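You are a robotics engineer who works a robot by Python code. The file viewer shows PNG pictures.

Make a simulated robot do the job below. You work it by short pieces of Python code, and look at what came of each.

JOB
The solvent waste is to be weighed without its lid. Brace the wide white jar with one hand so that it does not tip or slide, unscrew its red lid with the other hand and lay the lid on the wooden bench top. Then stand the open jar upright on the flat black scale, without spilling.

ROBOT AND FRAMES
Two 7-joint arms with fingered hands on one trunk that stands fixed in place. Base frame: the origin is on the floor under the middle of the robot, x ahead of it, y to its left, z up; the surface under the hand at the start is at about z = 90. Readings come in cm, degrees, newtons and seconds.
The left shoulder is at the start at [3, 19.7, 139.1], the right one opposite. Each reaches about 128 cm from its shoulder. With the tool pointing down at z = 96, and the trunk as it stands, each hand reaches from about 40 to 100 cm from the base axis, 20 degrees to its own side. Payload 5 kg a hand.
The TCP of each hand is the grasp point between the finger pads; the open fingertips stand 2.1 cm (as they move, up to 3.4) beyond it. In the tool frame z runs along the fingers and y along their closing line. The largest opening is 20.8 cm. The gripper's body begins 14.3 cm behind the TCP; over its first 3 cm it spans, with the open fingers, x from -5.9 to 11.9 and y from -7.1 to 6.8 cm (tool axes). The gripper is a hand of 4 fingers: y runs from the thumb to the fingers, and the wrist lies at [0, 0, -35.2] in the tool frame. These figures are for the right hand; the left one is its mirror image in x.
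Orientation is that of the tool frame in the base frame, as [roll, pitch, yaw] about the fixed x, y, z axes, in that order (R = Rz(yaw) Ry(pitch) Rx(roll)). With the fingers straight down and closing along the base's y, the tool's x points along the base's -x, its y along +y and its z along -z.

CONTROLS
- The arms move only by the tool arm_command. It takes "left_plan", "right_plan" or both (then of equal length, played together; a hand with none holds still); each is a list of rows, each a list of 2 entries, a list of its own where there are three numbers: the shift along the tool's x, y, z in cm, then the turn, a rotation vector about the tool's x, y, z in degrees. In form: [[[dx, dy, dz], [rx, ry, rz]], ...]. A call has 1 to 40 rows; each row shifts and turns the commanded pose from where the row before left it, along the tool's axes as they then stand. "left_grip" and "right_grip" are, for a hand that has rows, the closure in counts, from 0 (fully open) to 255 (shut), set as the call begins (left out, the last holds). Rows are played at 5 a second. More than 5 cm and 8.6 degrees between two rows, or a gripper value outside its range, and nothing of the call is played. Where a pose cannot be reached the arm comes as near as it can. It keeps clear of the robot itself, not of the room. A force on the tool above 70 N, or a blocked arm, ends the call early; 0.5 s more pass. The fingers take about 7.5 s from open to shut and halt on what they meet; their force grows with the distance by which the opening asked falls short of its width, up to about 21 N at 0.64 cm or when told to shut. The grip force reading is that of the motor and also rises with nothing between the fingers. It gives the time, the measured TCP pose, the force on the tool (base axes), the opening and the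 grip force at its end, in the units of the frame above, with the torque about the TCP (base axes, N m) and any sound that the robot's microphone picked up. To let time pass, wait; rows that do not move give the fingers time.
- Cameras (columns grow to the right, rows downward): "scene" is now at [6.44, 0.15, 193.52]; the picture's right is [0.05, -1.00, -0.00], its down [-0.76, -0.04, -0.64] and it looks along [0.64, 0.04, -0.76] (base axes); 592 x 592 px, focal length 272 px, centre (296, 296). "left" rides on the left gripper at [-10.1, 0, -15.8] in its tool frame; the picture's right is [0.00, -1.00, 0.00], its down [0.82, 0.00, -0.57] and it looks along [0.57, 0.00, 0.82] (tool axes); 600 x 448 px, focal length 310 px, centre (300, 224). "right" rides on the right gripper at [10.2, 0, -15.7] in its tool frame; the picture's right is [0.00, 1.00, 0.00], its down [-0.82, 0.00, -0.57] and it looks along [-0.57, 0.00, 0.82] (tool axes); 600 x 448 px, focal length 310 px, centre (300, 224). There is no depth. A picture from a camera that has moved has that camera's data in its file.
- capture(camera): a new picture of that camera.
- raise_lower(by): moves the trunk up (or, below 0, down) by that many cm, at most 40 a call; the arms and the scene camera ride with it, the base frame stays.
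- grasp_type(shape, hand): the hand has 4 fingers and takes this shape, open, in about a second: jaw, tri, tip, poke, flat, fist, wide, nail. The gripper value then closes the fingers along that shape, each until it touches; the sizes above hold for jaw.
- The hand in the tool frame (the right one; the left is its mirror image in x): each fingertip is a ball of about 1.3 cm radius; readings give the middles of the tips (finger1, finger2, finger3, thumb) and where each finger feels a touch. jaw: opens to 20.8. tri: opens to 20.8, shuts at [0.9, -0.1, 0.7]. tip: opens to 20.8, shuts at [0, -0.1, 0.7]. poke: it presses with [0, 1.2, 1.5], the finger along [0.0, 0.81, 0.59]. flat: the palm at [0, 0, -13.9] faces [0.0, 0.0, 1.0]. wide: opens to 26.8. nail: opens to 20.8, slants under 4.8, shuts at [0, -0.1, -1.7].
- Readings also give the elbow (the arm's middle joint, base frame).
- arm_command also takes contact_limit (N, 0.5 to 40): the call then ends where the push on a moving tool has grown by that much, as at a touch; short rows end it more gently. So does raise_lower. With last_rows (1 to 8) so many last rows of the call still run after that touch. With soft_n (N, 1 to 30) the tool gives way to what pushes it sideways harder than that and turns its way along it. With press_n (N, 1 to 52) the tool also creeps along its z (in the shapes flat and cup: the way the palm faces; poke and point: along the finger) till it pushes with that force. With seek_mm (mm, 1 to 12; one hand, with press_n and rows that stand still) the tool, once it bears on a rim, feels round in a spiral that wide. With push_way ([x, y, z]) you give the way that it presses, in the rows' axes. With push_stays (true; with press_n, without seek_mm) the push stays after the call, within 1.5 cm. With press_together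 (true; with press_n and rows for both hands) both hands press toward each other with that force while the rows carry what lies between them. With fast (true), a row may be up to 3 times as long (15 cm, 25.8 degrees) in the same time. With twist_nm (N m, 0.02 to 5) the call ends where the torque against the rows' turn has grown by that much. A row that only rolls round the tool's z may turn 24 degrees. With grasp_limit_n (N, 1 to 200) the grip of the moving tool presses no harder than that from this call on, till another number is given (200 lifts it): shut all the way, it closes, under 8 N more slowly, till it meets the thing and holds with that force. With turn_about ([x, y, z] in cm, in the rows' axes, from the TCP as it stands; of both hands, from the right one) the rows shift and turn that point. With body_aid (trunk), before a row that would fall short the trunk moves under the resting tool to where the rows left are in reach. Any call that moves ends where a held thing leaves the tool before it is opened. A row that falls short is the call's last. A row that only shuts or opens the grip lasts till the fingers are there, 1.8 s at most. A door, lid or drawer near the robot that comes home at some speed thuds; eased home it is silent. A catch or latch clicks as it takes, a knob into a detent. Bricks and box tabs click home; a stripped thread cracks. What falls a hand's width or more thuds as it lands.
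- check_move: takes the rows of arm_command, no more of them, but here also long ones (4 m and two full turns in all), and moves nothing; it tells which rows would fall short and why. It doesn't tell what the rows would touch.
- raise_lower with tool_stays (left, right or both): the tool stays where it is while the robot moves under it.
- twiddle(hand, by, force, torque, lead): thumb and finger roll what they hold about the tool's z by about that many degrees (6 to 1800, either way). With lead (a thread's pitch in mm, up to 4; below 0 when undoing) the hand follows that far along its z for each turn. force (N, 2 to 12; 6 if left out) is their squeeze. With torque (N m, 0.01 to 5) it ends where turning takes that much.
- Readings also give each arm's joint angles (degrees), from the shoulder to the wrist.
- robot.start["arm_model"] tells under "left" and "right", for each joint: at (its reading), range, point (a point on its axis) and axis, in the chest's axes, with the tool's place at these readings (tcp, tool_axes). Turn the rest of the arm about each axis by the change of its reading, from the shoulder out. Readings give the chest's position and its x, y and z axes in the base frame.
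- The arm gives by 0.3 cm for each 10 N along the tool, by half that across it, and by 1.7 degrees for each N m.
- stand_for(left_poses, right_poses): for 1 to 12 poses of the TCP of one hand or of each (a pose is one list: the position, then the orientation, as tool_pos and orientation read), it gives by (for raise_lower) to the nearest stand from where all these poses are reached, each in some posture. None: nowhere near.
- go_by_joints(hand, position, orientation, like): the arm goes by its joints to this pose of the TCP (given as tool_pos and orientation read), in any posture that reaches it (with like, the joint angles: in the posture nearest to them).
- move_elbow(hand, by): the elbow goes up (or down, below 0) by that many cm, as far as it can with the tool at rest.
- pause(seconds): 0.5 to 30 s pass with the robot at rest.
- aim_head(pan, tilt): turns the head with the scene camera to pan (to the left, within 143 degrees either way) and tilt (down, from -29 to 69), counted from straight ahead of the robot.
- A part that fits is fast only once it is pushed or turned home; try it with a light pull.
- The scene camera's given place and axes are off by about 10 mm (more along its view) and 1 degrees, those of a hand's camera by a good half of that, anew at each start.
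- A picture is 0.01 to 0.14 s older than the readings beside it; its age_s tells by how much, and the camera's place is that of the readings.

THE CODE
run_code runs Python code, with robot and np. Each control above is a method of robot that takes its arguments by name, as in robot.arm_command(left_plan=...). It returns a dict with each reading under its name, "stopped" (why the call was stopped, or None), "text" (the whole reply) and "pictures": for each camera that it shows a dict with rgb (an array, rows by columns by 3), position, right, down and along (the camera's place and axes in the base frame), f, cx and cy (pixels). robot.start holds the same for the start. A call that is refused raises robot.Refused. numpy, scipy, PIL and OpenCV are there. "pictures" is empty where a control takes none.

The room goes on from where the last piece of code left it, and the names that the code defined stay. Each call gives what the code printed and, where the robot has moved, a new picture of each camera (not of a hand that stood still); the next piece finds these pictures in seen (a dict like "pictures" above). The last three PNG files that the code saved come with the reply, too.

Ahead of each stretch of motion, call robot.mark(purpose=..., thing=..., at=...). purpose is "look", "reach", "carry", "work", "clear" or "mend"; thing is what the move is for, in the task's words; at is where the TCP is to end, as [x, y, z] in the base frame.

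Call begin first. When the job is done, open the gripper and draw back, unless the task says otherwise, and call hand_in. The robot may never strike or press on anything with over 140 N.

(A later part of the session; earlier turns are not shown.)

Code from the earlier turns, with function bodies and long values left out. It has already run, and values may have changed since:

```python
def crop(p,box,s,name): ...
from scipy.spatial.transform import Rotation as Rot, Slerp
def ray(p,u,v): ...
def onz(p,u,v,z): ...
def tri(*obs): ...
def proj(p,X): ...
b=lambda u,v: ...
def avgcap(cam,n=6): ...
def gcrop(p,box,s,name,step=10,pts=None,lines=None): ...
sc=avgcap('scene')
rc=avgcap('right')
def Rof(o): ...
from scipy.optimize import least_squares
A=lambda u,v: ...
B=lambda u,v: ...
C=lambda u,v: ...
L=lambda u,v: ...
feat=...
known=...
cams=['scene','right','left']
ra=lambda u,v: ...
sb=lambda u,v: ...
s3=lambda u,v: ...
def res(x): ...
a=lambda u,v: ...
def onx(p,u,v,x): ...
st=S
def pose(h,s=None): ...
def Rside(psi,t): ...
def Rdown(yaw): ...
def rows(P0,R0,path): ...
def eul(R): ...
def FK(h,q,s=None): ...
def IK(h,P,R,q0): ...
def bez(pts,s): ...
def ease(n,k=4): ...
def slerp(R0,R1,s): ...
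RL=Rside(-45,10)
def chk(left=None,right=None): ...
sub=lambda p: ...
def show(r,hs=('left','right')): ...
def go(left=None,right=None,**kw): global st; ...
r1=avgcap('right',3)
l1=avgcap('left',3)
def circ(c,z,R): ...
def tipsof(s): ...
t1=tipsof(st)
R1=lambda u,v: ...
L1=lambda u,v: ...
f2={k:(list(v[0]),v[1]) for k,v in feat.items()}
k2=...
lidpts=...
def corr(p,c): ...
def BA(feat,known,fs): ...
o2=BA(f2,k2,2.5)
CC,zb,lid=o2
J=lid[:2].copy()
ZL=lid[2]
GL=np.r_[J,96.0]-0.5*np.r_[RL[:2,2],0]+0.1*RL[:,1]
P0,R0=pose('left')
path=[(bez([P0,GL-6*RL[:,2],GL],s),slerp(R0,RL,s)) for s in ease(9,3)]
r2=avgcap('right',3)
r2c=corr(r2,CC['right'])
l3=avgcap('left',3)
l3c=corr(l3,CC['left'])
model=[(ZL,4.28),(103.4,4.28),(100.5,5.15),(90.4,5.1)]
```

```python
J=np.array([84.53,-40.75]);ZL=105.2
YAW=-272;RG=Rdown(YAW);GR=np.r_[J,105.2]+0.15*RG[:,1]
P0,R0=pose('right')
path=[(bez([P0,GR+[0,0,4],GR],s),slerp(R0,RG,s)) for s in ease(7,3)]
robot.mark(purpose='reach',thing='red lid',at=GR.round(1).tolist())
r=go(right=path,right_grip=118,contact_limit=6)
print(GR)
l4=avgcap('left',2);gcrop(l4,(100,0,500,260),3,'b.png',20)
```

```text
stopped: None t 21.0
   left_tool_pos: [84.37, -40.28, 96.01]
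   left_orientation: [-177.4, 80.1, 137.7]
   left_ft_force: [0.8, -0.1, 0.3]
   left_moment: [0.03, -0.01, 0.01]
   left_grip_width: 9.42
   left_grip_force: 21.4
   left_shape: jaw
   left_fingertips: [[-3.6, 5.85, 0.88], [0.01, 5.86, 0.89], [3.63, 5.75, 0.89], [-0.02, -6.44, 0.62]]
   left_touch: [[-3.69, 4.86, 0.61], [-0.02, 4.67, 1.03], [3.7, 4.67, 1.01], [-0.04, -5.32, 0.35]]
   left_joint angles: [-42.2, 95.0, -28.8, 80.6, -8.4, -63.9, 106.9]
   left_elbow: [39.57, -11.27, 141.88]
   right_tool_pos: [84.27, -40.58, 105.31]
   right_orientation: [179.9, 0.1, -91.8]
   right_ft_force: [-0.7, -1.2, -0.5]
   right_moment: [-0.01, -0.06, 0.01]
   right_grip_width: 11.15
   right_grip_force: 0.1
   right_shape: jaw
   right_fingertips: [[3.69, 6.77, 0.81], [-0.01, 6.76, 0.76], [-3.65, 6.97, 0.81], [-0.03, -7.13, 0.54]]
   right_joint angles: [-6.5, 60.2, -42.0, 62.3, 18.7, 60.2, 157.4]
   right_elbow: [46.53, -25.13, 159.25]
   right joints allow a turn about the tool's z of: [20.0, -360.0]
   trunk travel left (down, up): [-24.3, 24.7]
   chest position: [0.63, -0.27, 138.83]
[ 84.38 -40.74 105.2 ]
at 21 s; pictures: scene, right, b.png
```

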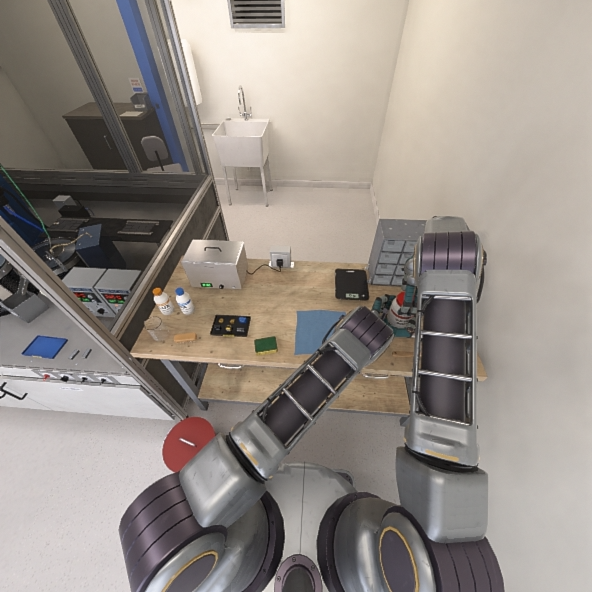

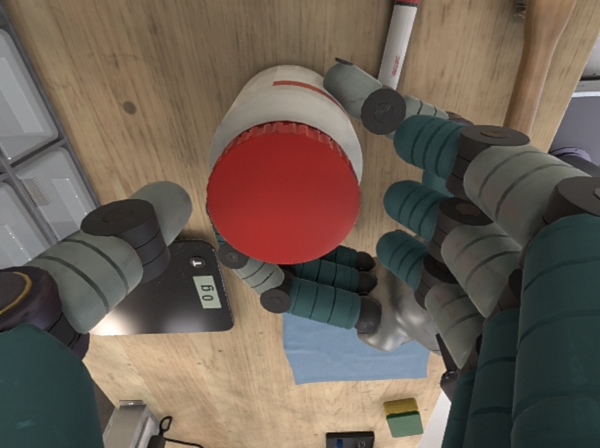

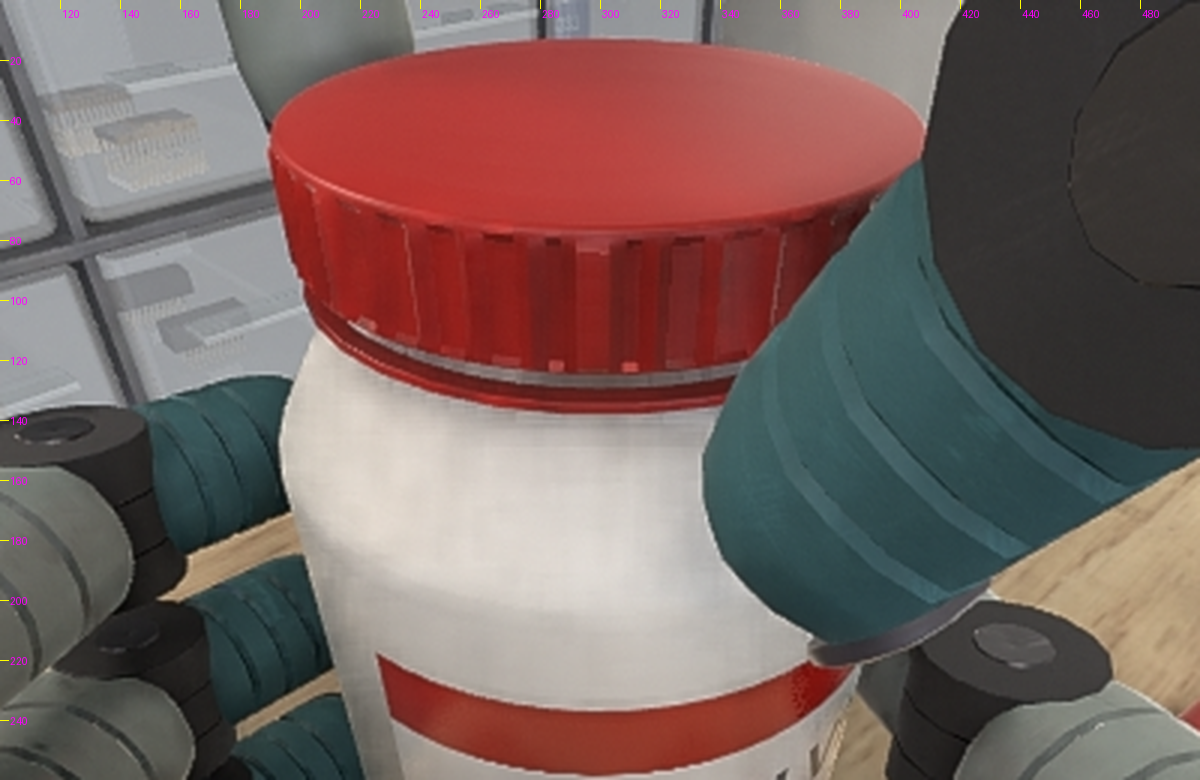

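```python
r3=avgcap('right',3);r3c=corr(r3,CC['right'])
gcrop(r3,(170,90,420,290),4,'a.png',lines=[proj(r3c,circ(J,ZL,4.28))],pts=proj(r3c,tipsof(st)[4:]))
r=go(right=[(GR,RG)]*8,right_grip=255)
l5=avgcap('left',2);gcrop(l5,(0,0,600,448),2,'b.png',50)
```

```text
stopped: None t 23.1
   left_tool_pos: [84.38, -40.28, 96.01]
   left_orientation: [-177.4, 80.0, 137.4]
   left_ft_force: [-0.3, 0.8, -1.1]
   left_mean force: [-0.17, 0.07, 0.1]
   left_moment: [0.02, -0.01, 0.02]
   left_grip_width: 9.42
   left_grip_force: 21.5
   left_shape: jaw
   left_fingertips: [[-3.6, 5.85, 0.88], [0.01, 5.86, 0.89], [3.63, 5.75, 0.89], [-0.02, -6.44, 0.62]]
   left_touch: [[-3.7, 4.81, 0.65], [-0.02, 4.65, 1.03], [3.66, 4.69, 0.98], [0.01, -5.3, 0.36]]
   left_joint angles: [-42.2, 95.0, -28.8, 80.6, -8.4, -64.0, 106.9]
   left_elbow: [39.57, -11.27, 141.88]
   right_tool_pos: [84.49, -40.77, 105.16]
   right_orientation: [179.8, 0.1, -92.3]
   right_ft_force: [0.4, -0.1, 0.2]
   right_mean force: [0.38, -0.22, -0.02]
   right_moment: [0.02, 0.01, -0.01]
   right_grip_width: 7.66
   right_grip_force: 0.0
   right_shape: jaw
   right_fingertips: [[3.67, 4.27, 0.79], [0.01, 5.38, 0.83], [-3.65, 4.31, 0.76], [-0.05, -5.83, 0.57]]
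   right_touch: [-, -, -, [0.18, -4.44, 0.57]]
   right_joint angles: [-6.2, 60.5, -42.0, 61.7, 18.9, 60.5, 157.8]
   right_elbow: [46.49, -25.35, 159.25]
   right joints allow a turn about the tool's z of: [20.0, -360.0]
   trunk travel left (down, up): [-24.3, 24.7]
   chest position: [0.64, -0.28, 138.83]
at 23 s; pictures: scene, right, a.png, b.png
```

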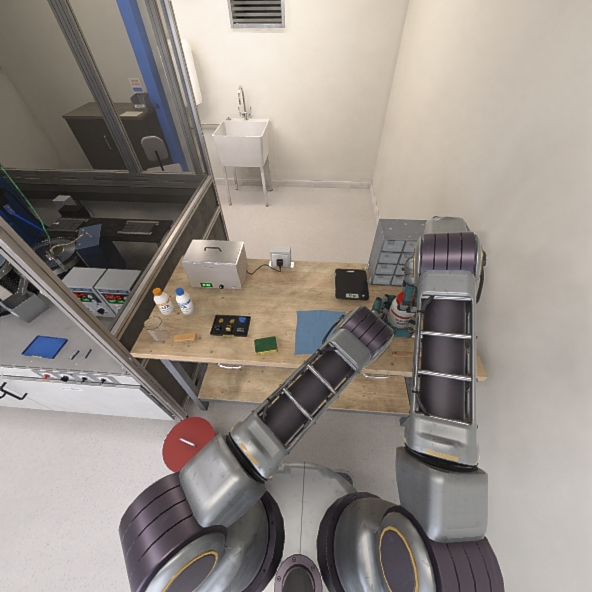

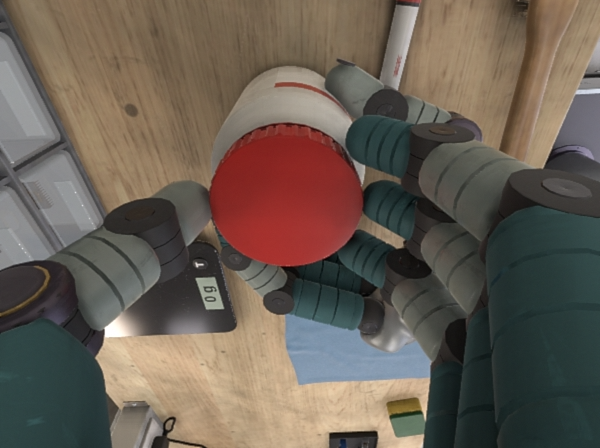

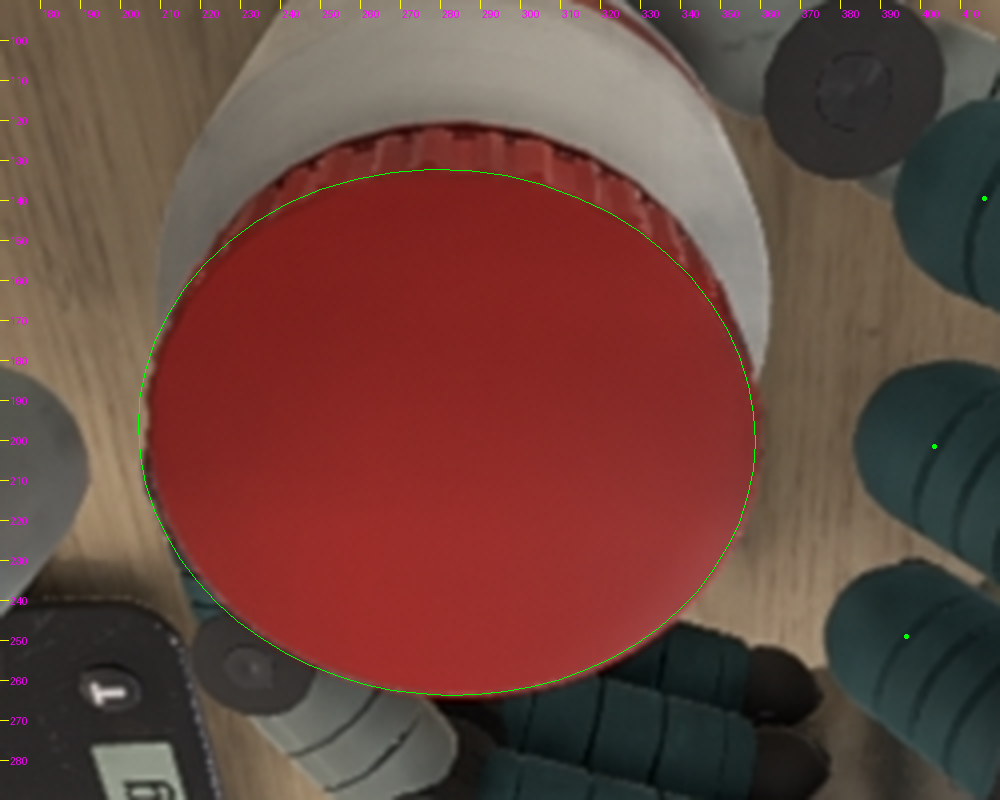

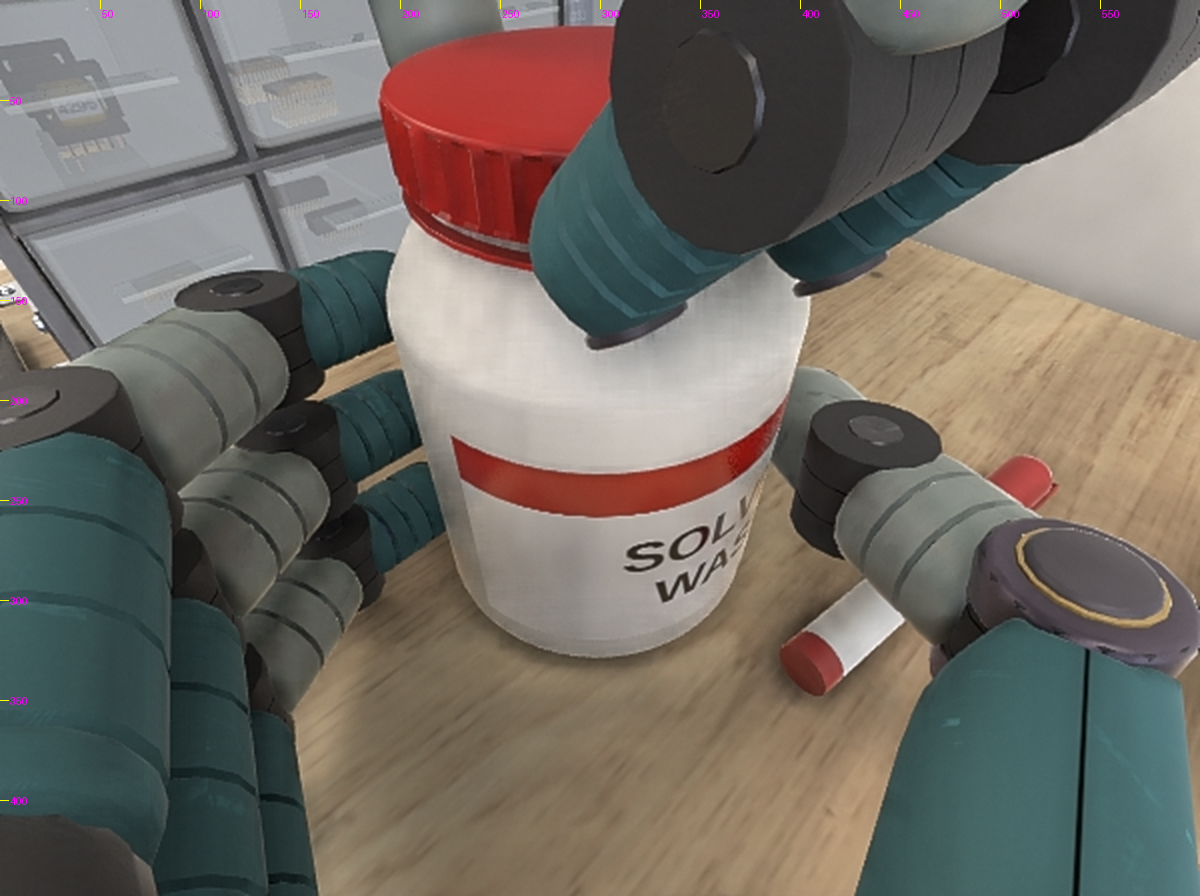

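```python
def cmd(**kw):
    global st
    r=robot.arm_command(**kw);st={**st,**r};show(r);return r
Z=[[0,0,0],[0,0,0]]
r=cmd(right_plan=[Z]*2)
```

```text
stopped: None t 24.2
   left_tool_pos: [84.4, -40.3, 96.02]
   left_orientation: [-177.4, 80.0, 137.5]
   left_ft_force: [1.0, -0.3, -0.5]
   left_mean force: [0.01, -0.01, 0.17]
   left_moment: [0.09, -0.05, -0.05]
   left_grip_width: 9.42
   left_grip_force: 20.6
   left_shape: jaw
   left_fingertips: [[-3.6, 5.85, 0.88], [0.01, 5.86, 0.89], [3.63, 5.75, 0.89], [-0.02, -6.44, 0.62]]
   left_touch: [[-3.72, 4.84, 0.63], [-0.05, 4.69, 0.99], [3.7, 4.68, 1.06], [0.04, -5.26, 0.42]]
   left_joint angles: [-42.2, 95.0, -28.9, 80.6, -8.4, -64.0, 106.9]
   left_elbow: [39.57, -11.27, 141.88]
   right_tool_pos: [84.52, -40.9, 105.17]
   right_orientation: [179.9, 0.2, -92.2]
   right_ft_force: [-0.6, -0.1, -0.2]
   right_mean force: [-0.18, -0.11, 0.56]
   right_moment: [0.0, 0.06, 0.05]
   right_grip_width: 7.12
   right_grip_force: 20.8
   right_shape: jaw
   right_fingertips: [[3.73, 3.79, 0.79], [0.0, 5.32, 0.79], [-3.74, 3.72, 0.79], [-0.04, -5.6, 0.58]]
   right_touch: [[3.11, 2.92, 0.83], [-0.08, 4.19, 0.88], [-3.02, 3.01, 0.78], [0.19, -4.43, 0.51]]
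   right_joint angles: [-6.2, 60.4, -41.9, 61.9, 19.0, 60.3, 157.7]
   right_elbow: [46.32, -24.93, 158.98]
   right joints allow a turn about the tool's z of: [20.0, -360.0]
   trunk travel left (down, up): [-24.3, 24.7]
   chest position: [0.65, -0.28, 138.83]
at 24 s; pictures: scene, right
```

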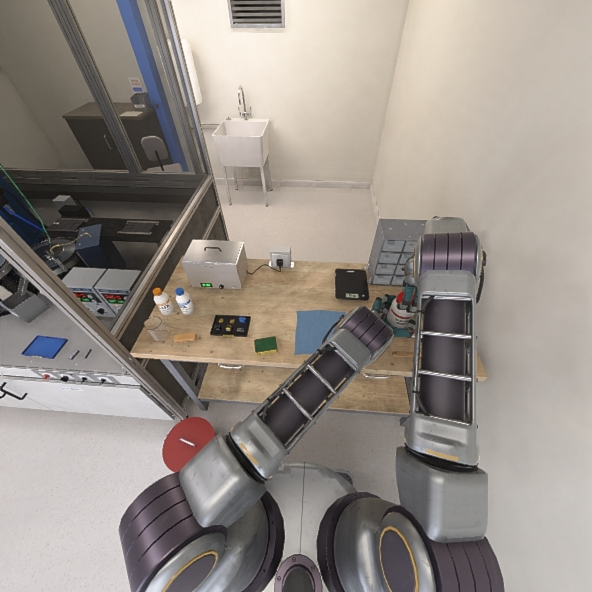

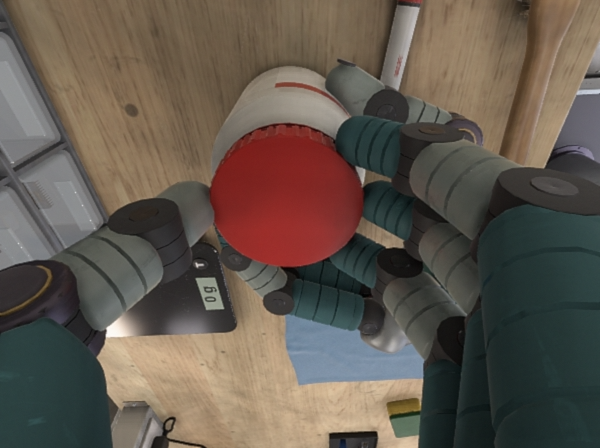

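```python
robot.mark(purpose='work',thing='unscrew the red lid while the left hand braces the jar',at=[84.5,-40.8,105.5])
def unscrew(angs,pitch=0.35,**kw):
    return cmd(right_plan=[[[0,0,-pitch*a/360],[0,0,-a]] for a in angs],turn_about=[0,-0.12,0],**kw)
r=unscrew([3,5,7]+[8.4]*9,twist_nm=2.5)
l6=avgcap('left',2);gcrop(l6,(0,0,600,448),2,'b.png',50)
```

```text
stopped: None t 27.0
   left_tool_pos: [84.42, -40.32, 96.03]
   left_orientation: [-177.5, 79.8, 137.6]
   left_ft_force: [1.6, -1.0, 1.2]
   left_moment: [0.17, 0.06, 0.11]
   left_grip_width: 9.42
   left_grip_force: 21.0
   left_shape: jaw
   left_fingertips: [[-3.67, 5.68, 0.87], [-0.06, 5.76, 0.81], [3.73, 5.64, 0.79], [-0.05, -6.6, 0.62]]
   left_touch: [[-3.66, 4.71, 0.65], [0.02, 4.67, 1.03], [3.72, 4.55, 0.92], [0.08, -5.37, 0.42]]
   left_joint angles: [-42.3, 94.8, -28.8, 80.7, -8.3, -63.6, 106.8]
   left_elbow: [39.77, -11.52, 142.28]
   right_tool_pos: [84.49, -41.09, 105.26]
   right_orientation: [-180.0, 0.1, -1.3]
   right_ft_force: [-2.1, 0.7, 0.0]
   right_moment: [-0.09, 0.09, -0.08]
   right_grip_width: 7.04
   right_grip_force: 21.6
   right_shape: jaw
   right_fingertips: [[3.73, 3.79, 0.79], [-0.02, 5.2, 0.76], [-3.74, 3.72, 0.79], [-0.04, -5.6, 0.58]]
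   right_touch: [[3.08, 3.05, 0.76], [-0.09, 4.22, 0.78], [-2.94, 2.92, 0.78], [0.21, -4.43, 0.48]]
   right_joint angles: [1.8, 56.3, -23.6, 61.2, 0.0, 59.4, 76.8]
   right_elbow: [44.99, -30.62, 159.73]
   right joints allow a turn about the tool's z of: [110.0, -270.0]
   trunk travel left (down, up): [-24.3, 24.7]
   chest position: [0.64, -0.31, 138.83]
at 27 s; pictures: scene, right, b.png
```

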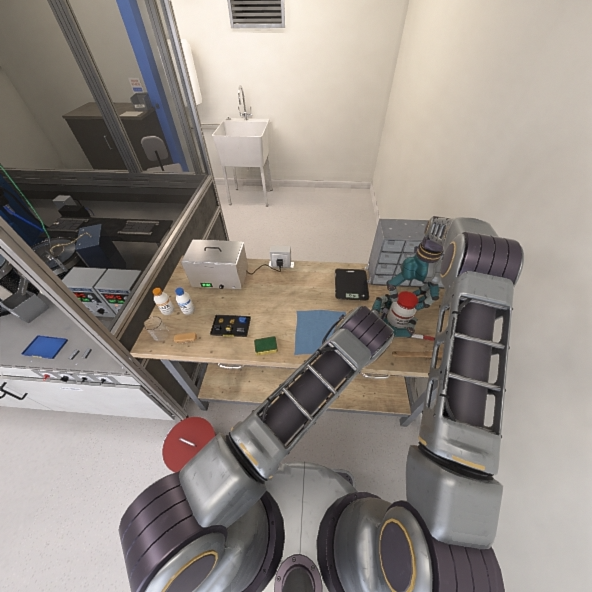

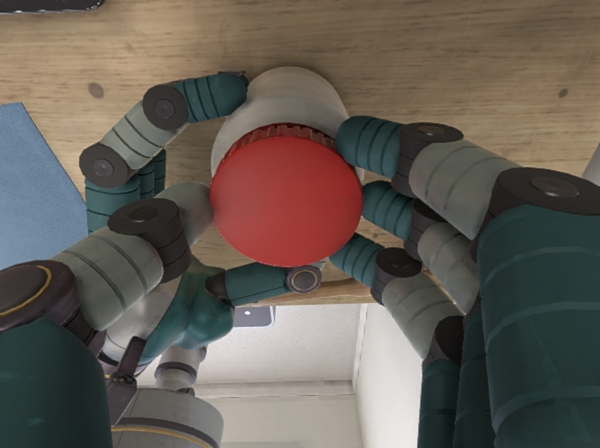

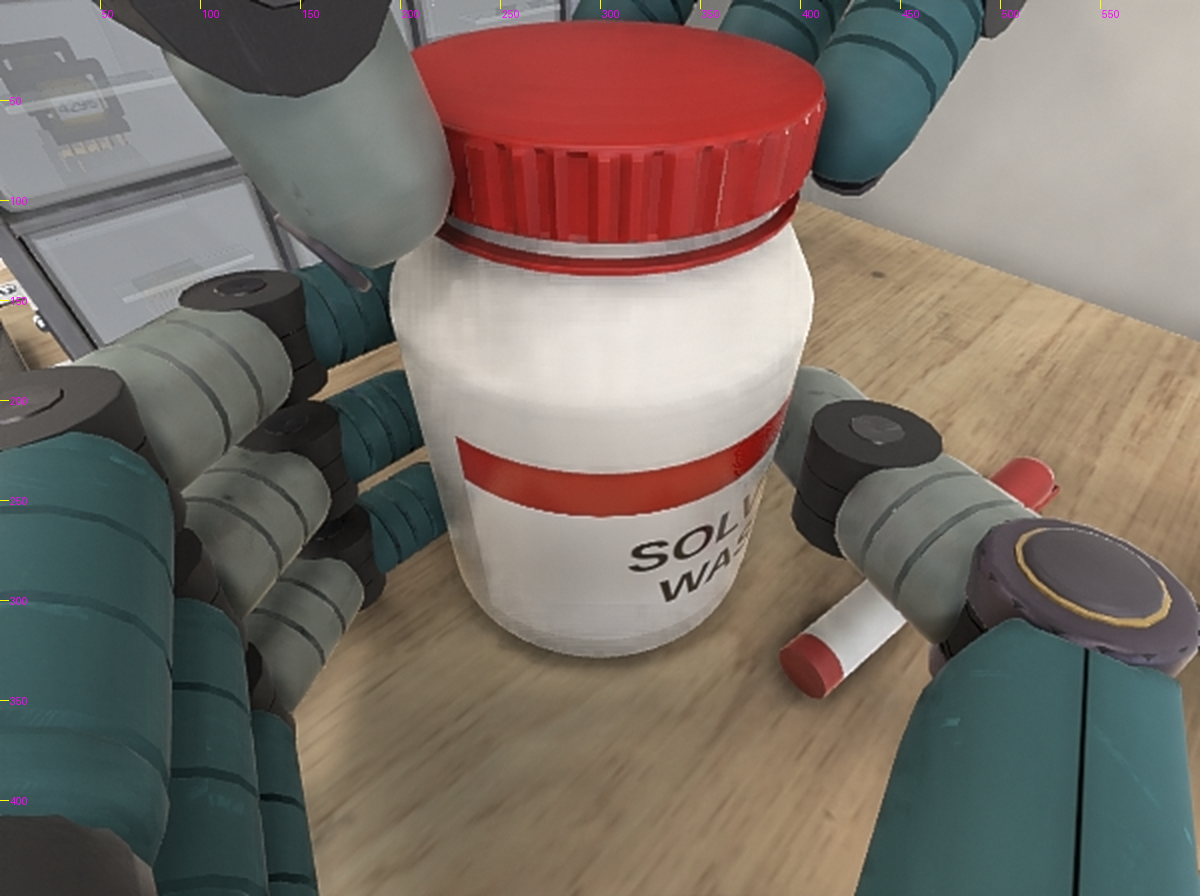

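```python
angs=[5]+[8.4]*27+[5]
print(robot.check_move(right_plan=[[[0,0,-.4*a/360],[0,0,-a]] for a in angs])['text'])
r=unscrew(angs,pitch=0.4,twist_nm=1.5)
l7=avgcap('left',2);gcrop(l7,(0,0,600,448),2,'b.png',50)
```

```text
every row is in reach
right fingertips at the last pose, as now bent (base frame): [[79.3, -41.8, 104.7], [80.2, -37.9, 104.7], [83.6, -35.8, 104.8], [89.1, -44.1, 105.1]]
stopped: None t 33.3
   left_tool_pos: [84.38, -40.29, 96.02]
   left_orientation: [-177.2, 79.9, 137.8]
   left_ft_force: [1.1, 1.0, 0.6]
   left_moment: [0.07, 0.07, -0.02]
   left_grip_width: 9.41
   left_grip_force: 21.3
   left_shape: jaw
   left_fingertips: [[-3.67, 5.68, 0.87], [-0.06, 5.76, 0.81], [3.73, 5.64, 0.79], [-0.05, -6.6, 0.62]]
   left_touch: [[-3.65, 4.73, 0.64], [0.02, 4.73, 1.05], [3.71, 4.52, 0.98], [-0.01, -5.47, 0.44]]
   left_joint angles: [-42.8, 95.2, -29.6, 80.7, -8.1, -63.9, 107.7]
   left_elbow: [39.52, -11.81, 142.03]
   right_tool_pos: [84.34, -40.83, 105.47]
   right_orientation: [-180.0, 0.1, -124.4]
   right_ft_force: [-0.4, 0.1, -0.2]
   right_moment: [-0.01, -0.02, -0.02]
   right_grip_width: 7.03
   right_grip_force: 20.4
   right_shape: jaw
   right_fingertips: [[3.73, 3.79, 0.79], [-0.02, 5.2, 0.76], [-3.74, 3.72, 0.79], [-0.04, -5.6, 0.58]]
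   right_touch: [[3.19, 3.07, 0.74], [-0.09, 4.23, 0.78], [-3.01, 3.0, 0.8], [0.25, -4.41, 0.56]]
   right_joint angles: [23.7, 55.6, 21.8, 61.9, -41.7, 66.2, -139.2]
   right_elbow: [41.84, -42.09, 156.18]
   right joints allow a turn about the tool's z of: [350.0, -40.0]
   trunk travel left (down, up): [-24.3, 24.7]
   chest position: [0.62, -0.33, 138.88]
at 33 s; pictures: scene, right, b.png
```

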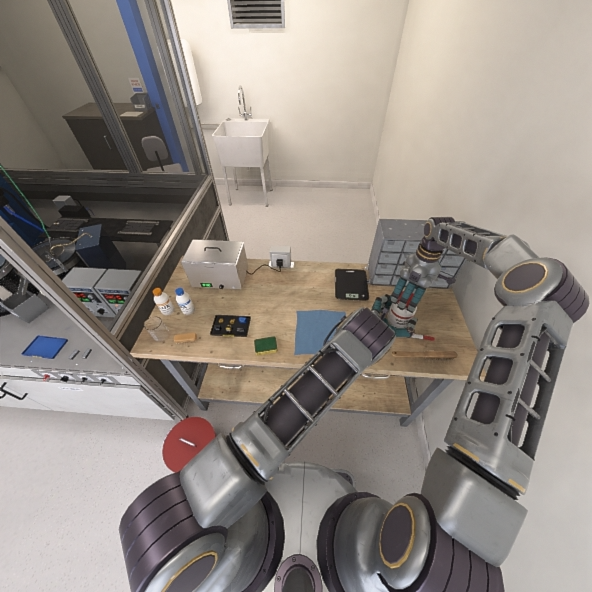

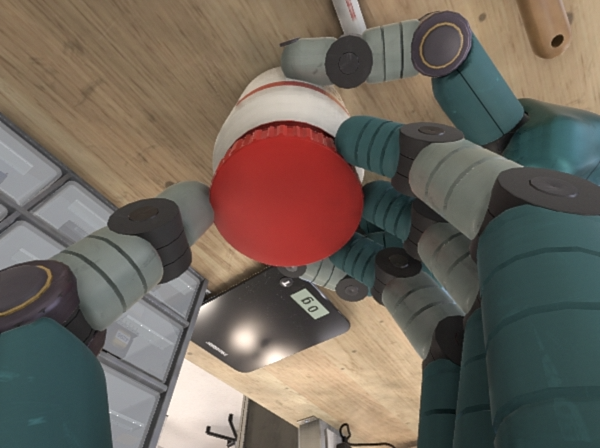

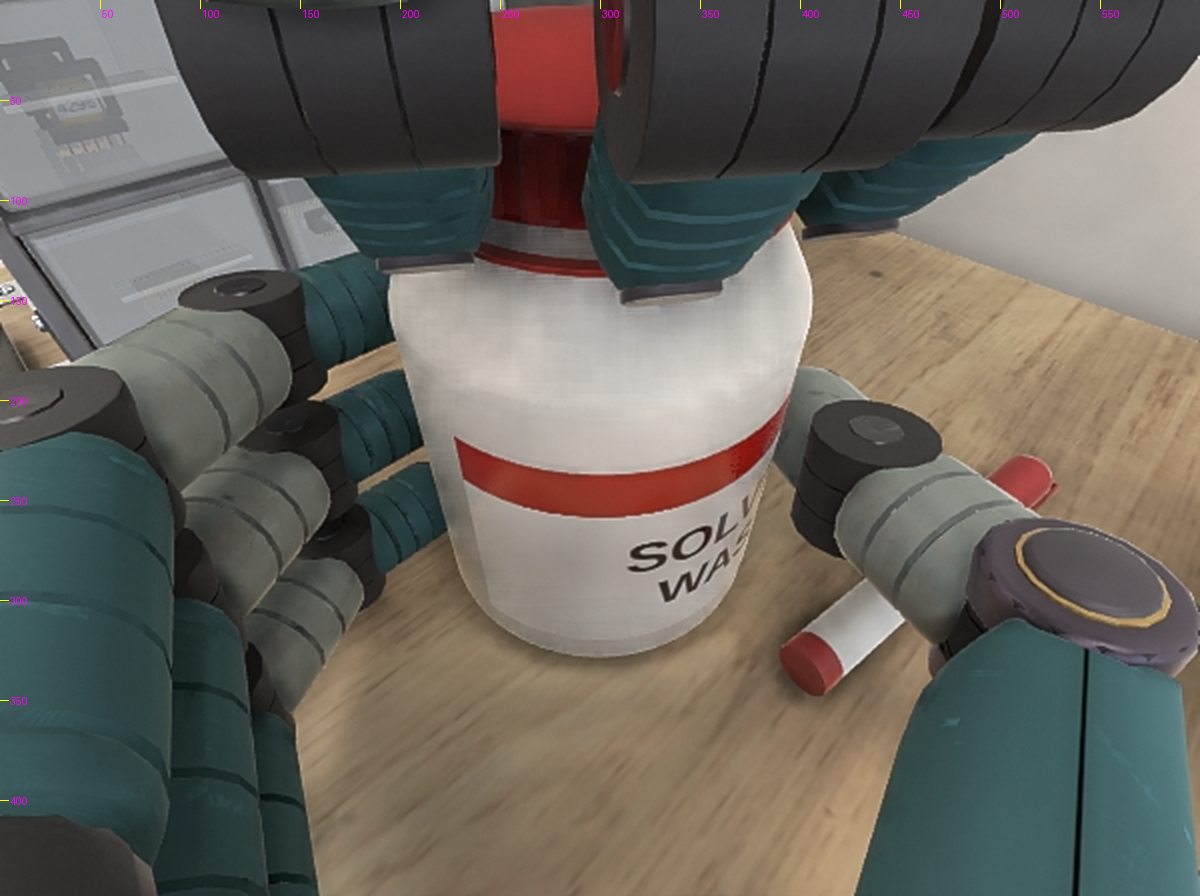

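```python
plan=[[[0,0,-.01],[0,0,-8]]]*3+[[[0,0,-.12],[0,0,0]]]*5+[[[0,0,-.3],[0,0,0]]]*2+[[[0,0,-.5],[0,0,0]]]*2
r=cmd(right_plan=plan,contact_limit=5)
l8=avgcap('left',2);gcrop(l8,(0,0,600,448),2,'b.png',50)
```

```text
stopped: None t 36.1
   left_tool_pos: [84.37, -40.27, 96.05]
   left_orientation: [-177.1, 79.9, 137.6]
   left_ft_force: [0.5, 0.0, 0.5]
   left_moment: [0.09, 0.07, 0.02]
   left_grip_width: 9.41
   left_grip_force: 21.3
   left_shape: jaw
   left_fingertips: [[-3.8, 5.74, 0.88], [-0.06, 5.76, 0.81], [3.73, 5.64, 0.79], [-0.05, -6.6, 0.62]]
   left_touch: [[-3.65, 4.72, 0.52], [0.01, 4.66, 0.89], [3.76, 4.63, 0.95], [0.05, -5.41, 0.41]]
   left_joint angles: [-42.8, 95.2, -29.6, 80.7, -8.1, -63.9, 107.7]
   left_elbow: [38.96, -11.79, 141.94]
   right_tool_pos: [84.49, -40.72, 107.79]
   right_orientation: [-179.6, 0.4, -100.9]
   right_ft_force: [0.4, 0.3, 0.6]
   right_moment: [-0.02, 0.01, 0.0]
   right_grip_width: 7.03
   right_grip_force: 21.0
   right_shape: jaw
   right_fingertips: [[3.73, 3.79, 0.79], [-0.02, 5.2, 0.76], [-3.74, 3.72, 0.79], [-0.01, -5.55, 0.64]]
   right_touch: [[3.16, 3.03, 0.79], [-0.11, 4.25, 0.81], [-3.03, 3.01, 0.77], [0.16, -4.3, 0.69]]
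   right_joint angles: [25.2, 54.7, 25.8, 62.1, -44.1, 68.2, -161.8]
   right_elbow: [41.3, -42.96, 156.49]
   right joints allow a turn about the tool's z of: [360.0, -10.0]
   trunk travel left (down, up): [-24.3, 24.7]
   chest position: [0.6, -0.32, 138.88]
at 36 s; pictures: scene, right, b.png
```

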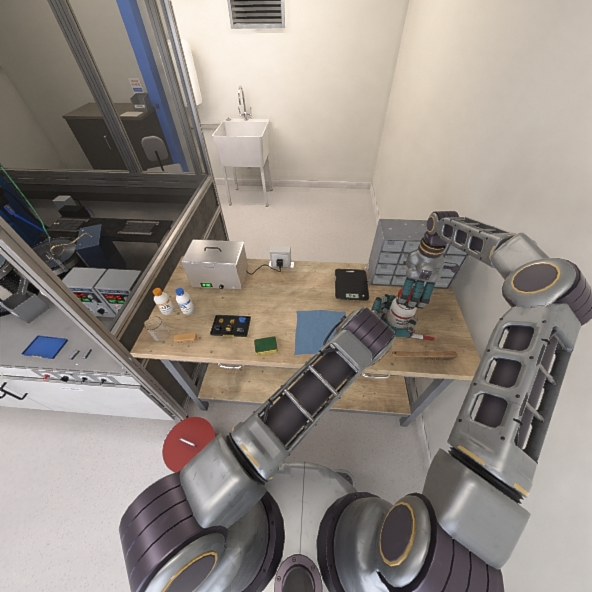

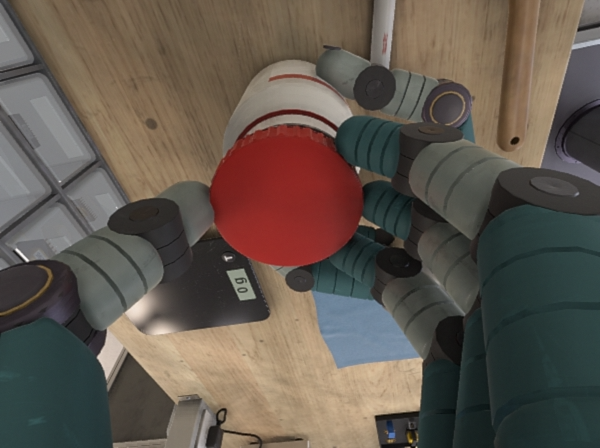

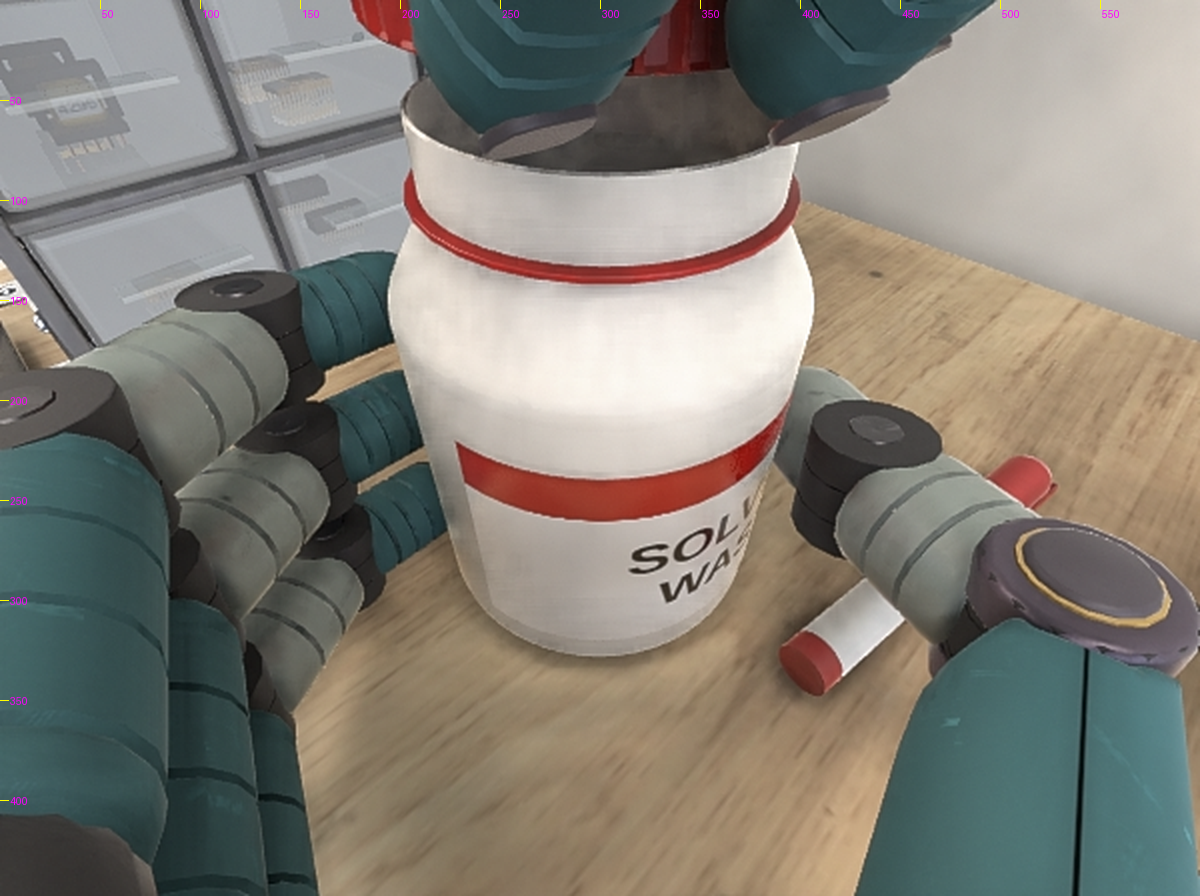

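```python
from scipy.interpolate import CubicSpline,PchipInterpolator
def spl(pts,ss):
    pts=np.array(pts,float);d=np.r_[0,np.cumsum(np.linalg.norm(np.diff(pts,axis=0),axis=1))];return PchipInterpolator(d/d[-1],pts)(ss)
P0,R0=pose('right');LP=np.array([84.3,-57.5]);RP=Rdown(70)
ss=ease(16,4)
pp=spl([P0,[84.5,-43,109.2],[84.5,-51,109.3],[84.4,-56.3,106],[*LP,100],[*LP,94]],ss)
path=[(p,slerp(R0,RP,min(1,s*1.7))) for p,s in zip(pp,ss)]
c=chk(right=path+[(np.r_[LP,91.8],RP)]);print(c)
q=np.array(st['right_joint angles'])
for P,R in path+[(np.r_[LP,91.8],RP)]: q,e=IK('right',P,R,q)
print(q,e,FK('right',q)[2][3:6])
if c=='every row is in reach':
    robot.mark(purpose='carry',thing='red lid to the wooden bench top',at=[*LP,92.2])
    r=go(right=path)
    l8=avgcap('left',2);gcrop(l8,(0,0,600,448),2,'b.png',50)
```

```text
every row is in reach
[  32.91   73.52   24.76   35.06  -45.06   69.06 -172.  ] 0.0033364810574596504 [[ 43.52 -45.71 139.96]
 [ 56.85 -51.67 137.75]
 [ 84.29 -57.5  127.01]]
stopped: None t 39.7
   left_tool_pos: [84.36, -40.27, 96.06]
   left_orientation: [-177.2, 79.7, 137.7]
   left_ft_force: [0.2, -0.6, 1.2]
   left_moment: [0.09, 0.11, 0.0]
   left_grip_width: 9.41
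   left_grip_force: 21.0
   left_shape: jaw
   left_fingertips: [[-3.8, 5.74, 0.88], [-0.06, 5.76, 0.81], [3.73, 5.64, 0.79], [-0.05, -6.6, 0.62]]
   left_touch: [[-3.58, 4.66, 0.5], [-0.01, 4.69, 0.89], [3.69, 4.65, 1.05], [-0.12, -5.38, 0.33]]
   left_joint angles: [-42.7, 95.1, -29.5, 80.8, -8.2, -63.9, 107.7]
   left_elbow: [39.28, -11.91, 141.93]
   right_tool_pos: [84.2, -57.58, 94.31]
   right_orientation: [179.6, -0.2, -109.8]
   right_ft_force: [-1.4, 0.6, -0.2]
   right_moment: [-0.04, 0.03, 0.02]
   right_grip_width: 7.02
   right_grip_force: 21.3
   right_shape: jaw
   right_fingertips: [[3.73, 3.79, 0.79], [-0.02, 5.2, 0.76], [-3.74, 3.72, 0.79], [-0.01, -5.55, 0.64]]
   right_touch: [[3.1, 2.97, 0.8], [-0.07, 4.21, 0.77], [-2.99, 3.02, 0.74], [0.23, -4.37, 0.58]]
   right_joint angles: [32.7, 69.8, 23.7, 39.2, -44.1, 69.2, -170.7]
   right_elbow: [43.07, -46.24, 142.98]
   right joints allow a turn about the tool's z of: [360.0, 0.0]
   trunk travel left (down, up): [-24.3, 24.7]
   chest position: [0.64, -0.47, 138.98]
at 40 s; pictures: scene, right, b.png
```

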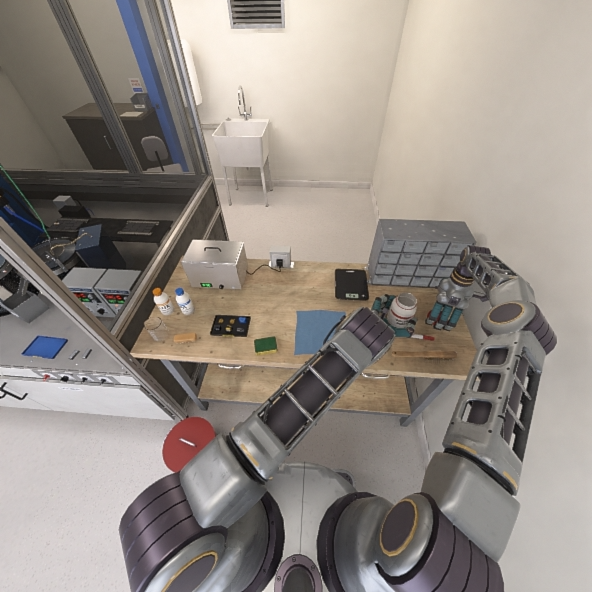

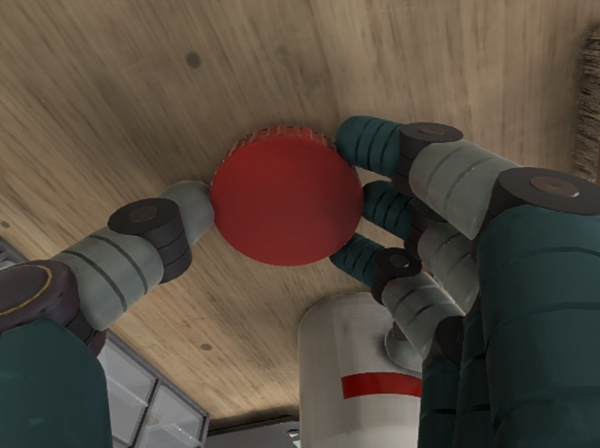

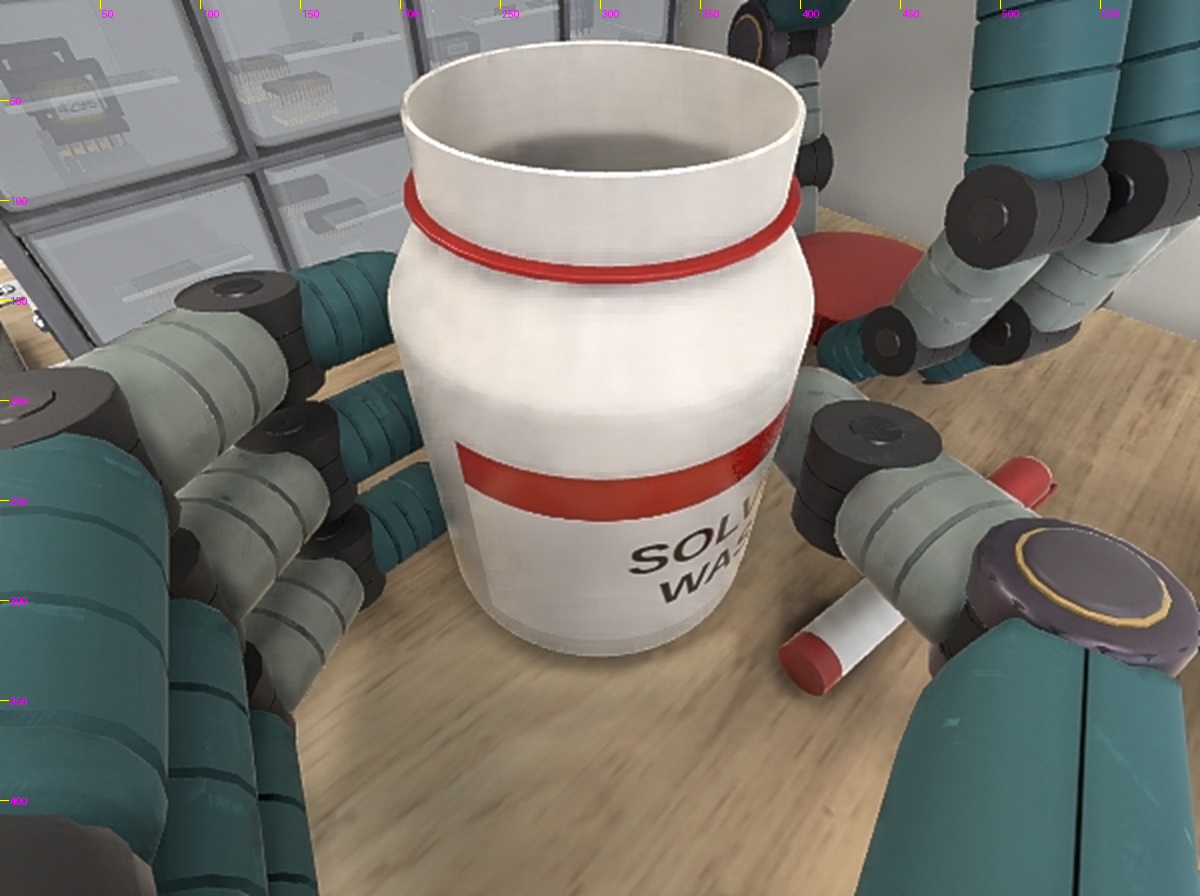

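```python
P0,R0=pose('right')
zs=[93.8,93.3,92.9,92.6,92.45,92.3,92.2,92.1,92.0,91.9,91.8,91.7,91.6]
path=[(np.r_[P0[:2],z],slerp(R0,Rdown(68),min(1,(i+1)/3))) for i,z in enumerate(zs)]
r=go(right=path,contact_limit=3)
l8=avgcap('left',2);gcrop(l8,(360,80,600,280),4,'b.png',50)
```

```text
stopped: stopped in row 6 (right hand): the force on the tool changed by as much as was asked; the commanded pose now lies on the row's line, as far along as the tool got t 41.4
   left_tool_pos: [84.38, -40.28, 96.04]
   left_orientation: [-177.3, 79.8, 137.6]
   left_ft_force: [0.1, 0.2, 2.0]
   left_moment: [0.06, 0.09, -0.03]
   left_grip_width: 9.44
   left_grip_force: 20.9
   left_shape: jaw
   left_fingertips: [[-3.8, 5.74, 0.88], [-0.06, 5.76, 0.81], [3.73, 5.64, 0.79], [-0.05, -6.6, 0.62]]
   left_touch: [[-3.62, 4.76, 0.55], [0.04, 4.68, 0.91], [3.73, 4.58, 0.91], [-0.03, -5.38, 0.38]]
   left_joint angles: [-42.7, 95.2, -29.5, 80.7, -8.2, -64.0, 107.7]
   left_elbow: [39.28, -11.91, 141.93]
   right_tool_pos: [84.21, -57.62, 92.31]
   right_orientation: [179.9, 0.0, -112.2]
   right_ft_force: [0.6, 0.5, 0.7]
   right_moment: [0.05, 0.05, 0.01]
   right_grip_width: 7.03
   right_grip_force: 20.0
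   right_shape: jaw
   right_fingertips: [[3.73, 3.79, 0.79], [-0.02, 5.2, 0.76], [-3.74, 3.72, 0.79], [-0.01, -5.55, 0.64]]
   right_touch: [[3.19, 2.89, 0.86], [-0.12, 4.39, 1.13], [-2.94, 2.95, 0.79], [0.22, -4.41, 0.66]]
   right_joint angles: [33.1, 70.9, 23.3, 39.0, -43.8, 67.7, -168.8]
   right_elbow: [42.95, -46.17, 142.07]
   right joints allow a turn about the tool's z of: [360.0, 0.0]
   trunk travel left (down, up): [-24.3, 24.7]
   chest position: [0.64, -0.46, 138.98]
   stopped in row 6 (right hand): the force on the tool changed by as much as was asked; the commanded pose now lies on the row's line, as far along as the tool got
at 41 s; pictures: scene, right, b.png
```

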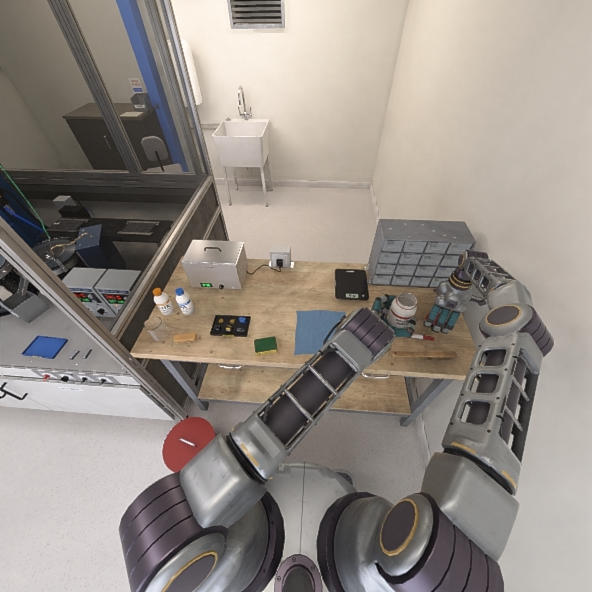

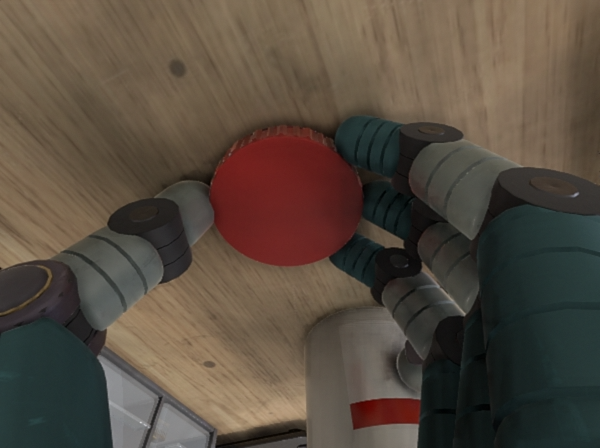

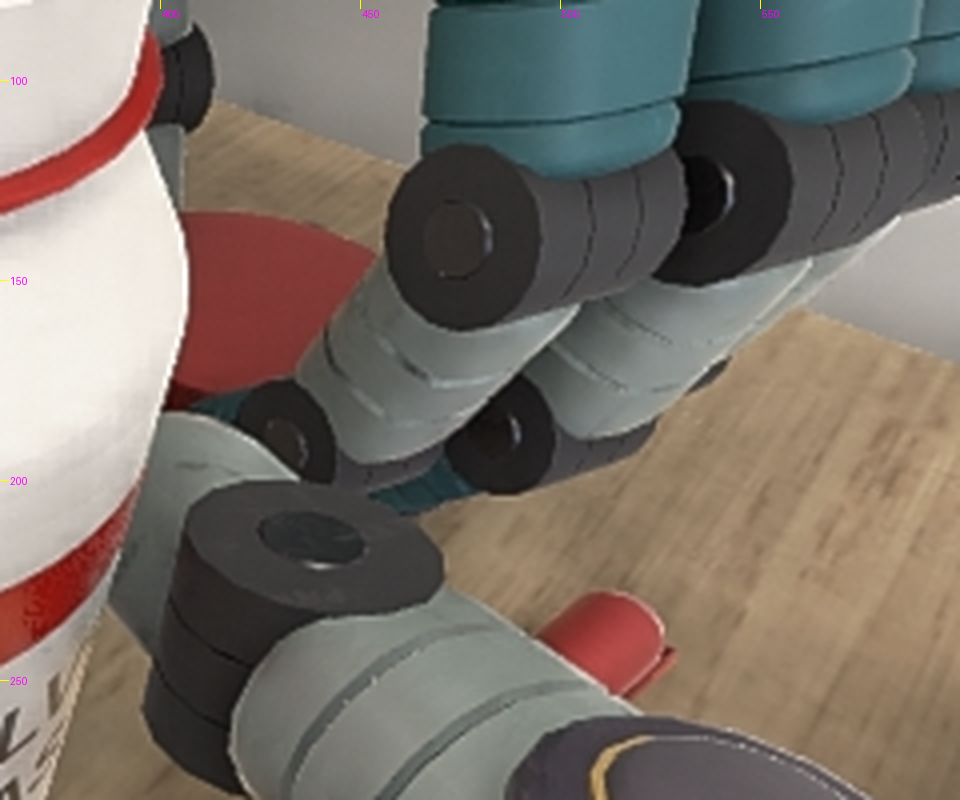

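```python
robot.mark(purpose='clear',thing='red lid',at=[73,-56,116])
r=cmd(right_plan=[Z]*4,right_grip=130)
```

```text
stopped: None t 43.9
   left_tool_pos: [84.38, -40.27, 96.04]
   left_orientation: [-177.3, 79.8, 137.6]
   left_ft_force: [1.2, 0.4, 1.7]
   left_mean force: [0.31, 0.08, 1.41]
   left_moment: [0.08, 0.06, -0.02]
   left_grip_width: 9.44
   left_grip_force: 20.8
   left_shape: jaw
   left_fingertips: [[-3.8, 5.74, 0.88], [-0.06, 5.76, 0.81], [3.73, 5.64, 0.79], [-0.05, -6.6, 0.62]]
   left_touch: [[-3.61, 4.73, 0.48], [-0.06, 4.73, 0.88], [3.7, 4.51, 1.01], [0.04, -5.35, 0.44]]
   left_joint angles: [-42.7, 95.2, -29.5, 80.7, -8.2, -64.0, 107.7]
   left_elbow: [39.28, -11.91, 141.93]
   right_tool_pos: [84.26, -57.65, 92.33]
   right_orientation: [179.9, 0.0, -112.2]
   right_ft_force: [-0.1, 0.1, 1.4]
   right_mean force: [0.01, 0.02, 1.08]
   right_moment: [0.0, 0.05, 0.01]
   right_grip_width: 10.24
   right_grip_force: 0.1
   right_shape: jaw
   right_fingertips: [[3.78, 6.45, 0.84], [0.01, 6.31, 0.83], [-3.64, 6.38, 0.77], [0.04, -6.76, 0.64]]
   right_touch: [[3.65, 6.53, 2.41], -, -, -]
   right_joint angles: [33.0, 71.0, 23.3, 38.9, -43.8, 67.8, -168.9]
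   right_elbow: [42.84, -46.36, 142.15]
   right joints allow a turn about the tool's z of: [360.0, 0.0]
   trunk travel left (down, up): [-24.3, 24.7]
   chest position: [0.65, -0.46, 138.98]
at 44 s; pictures: scene, right
```

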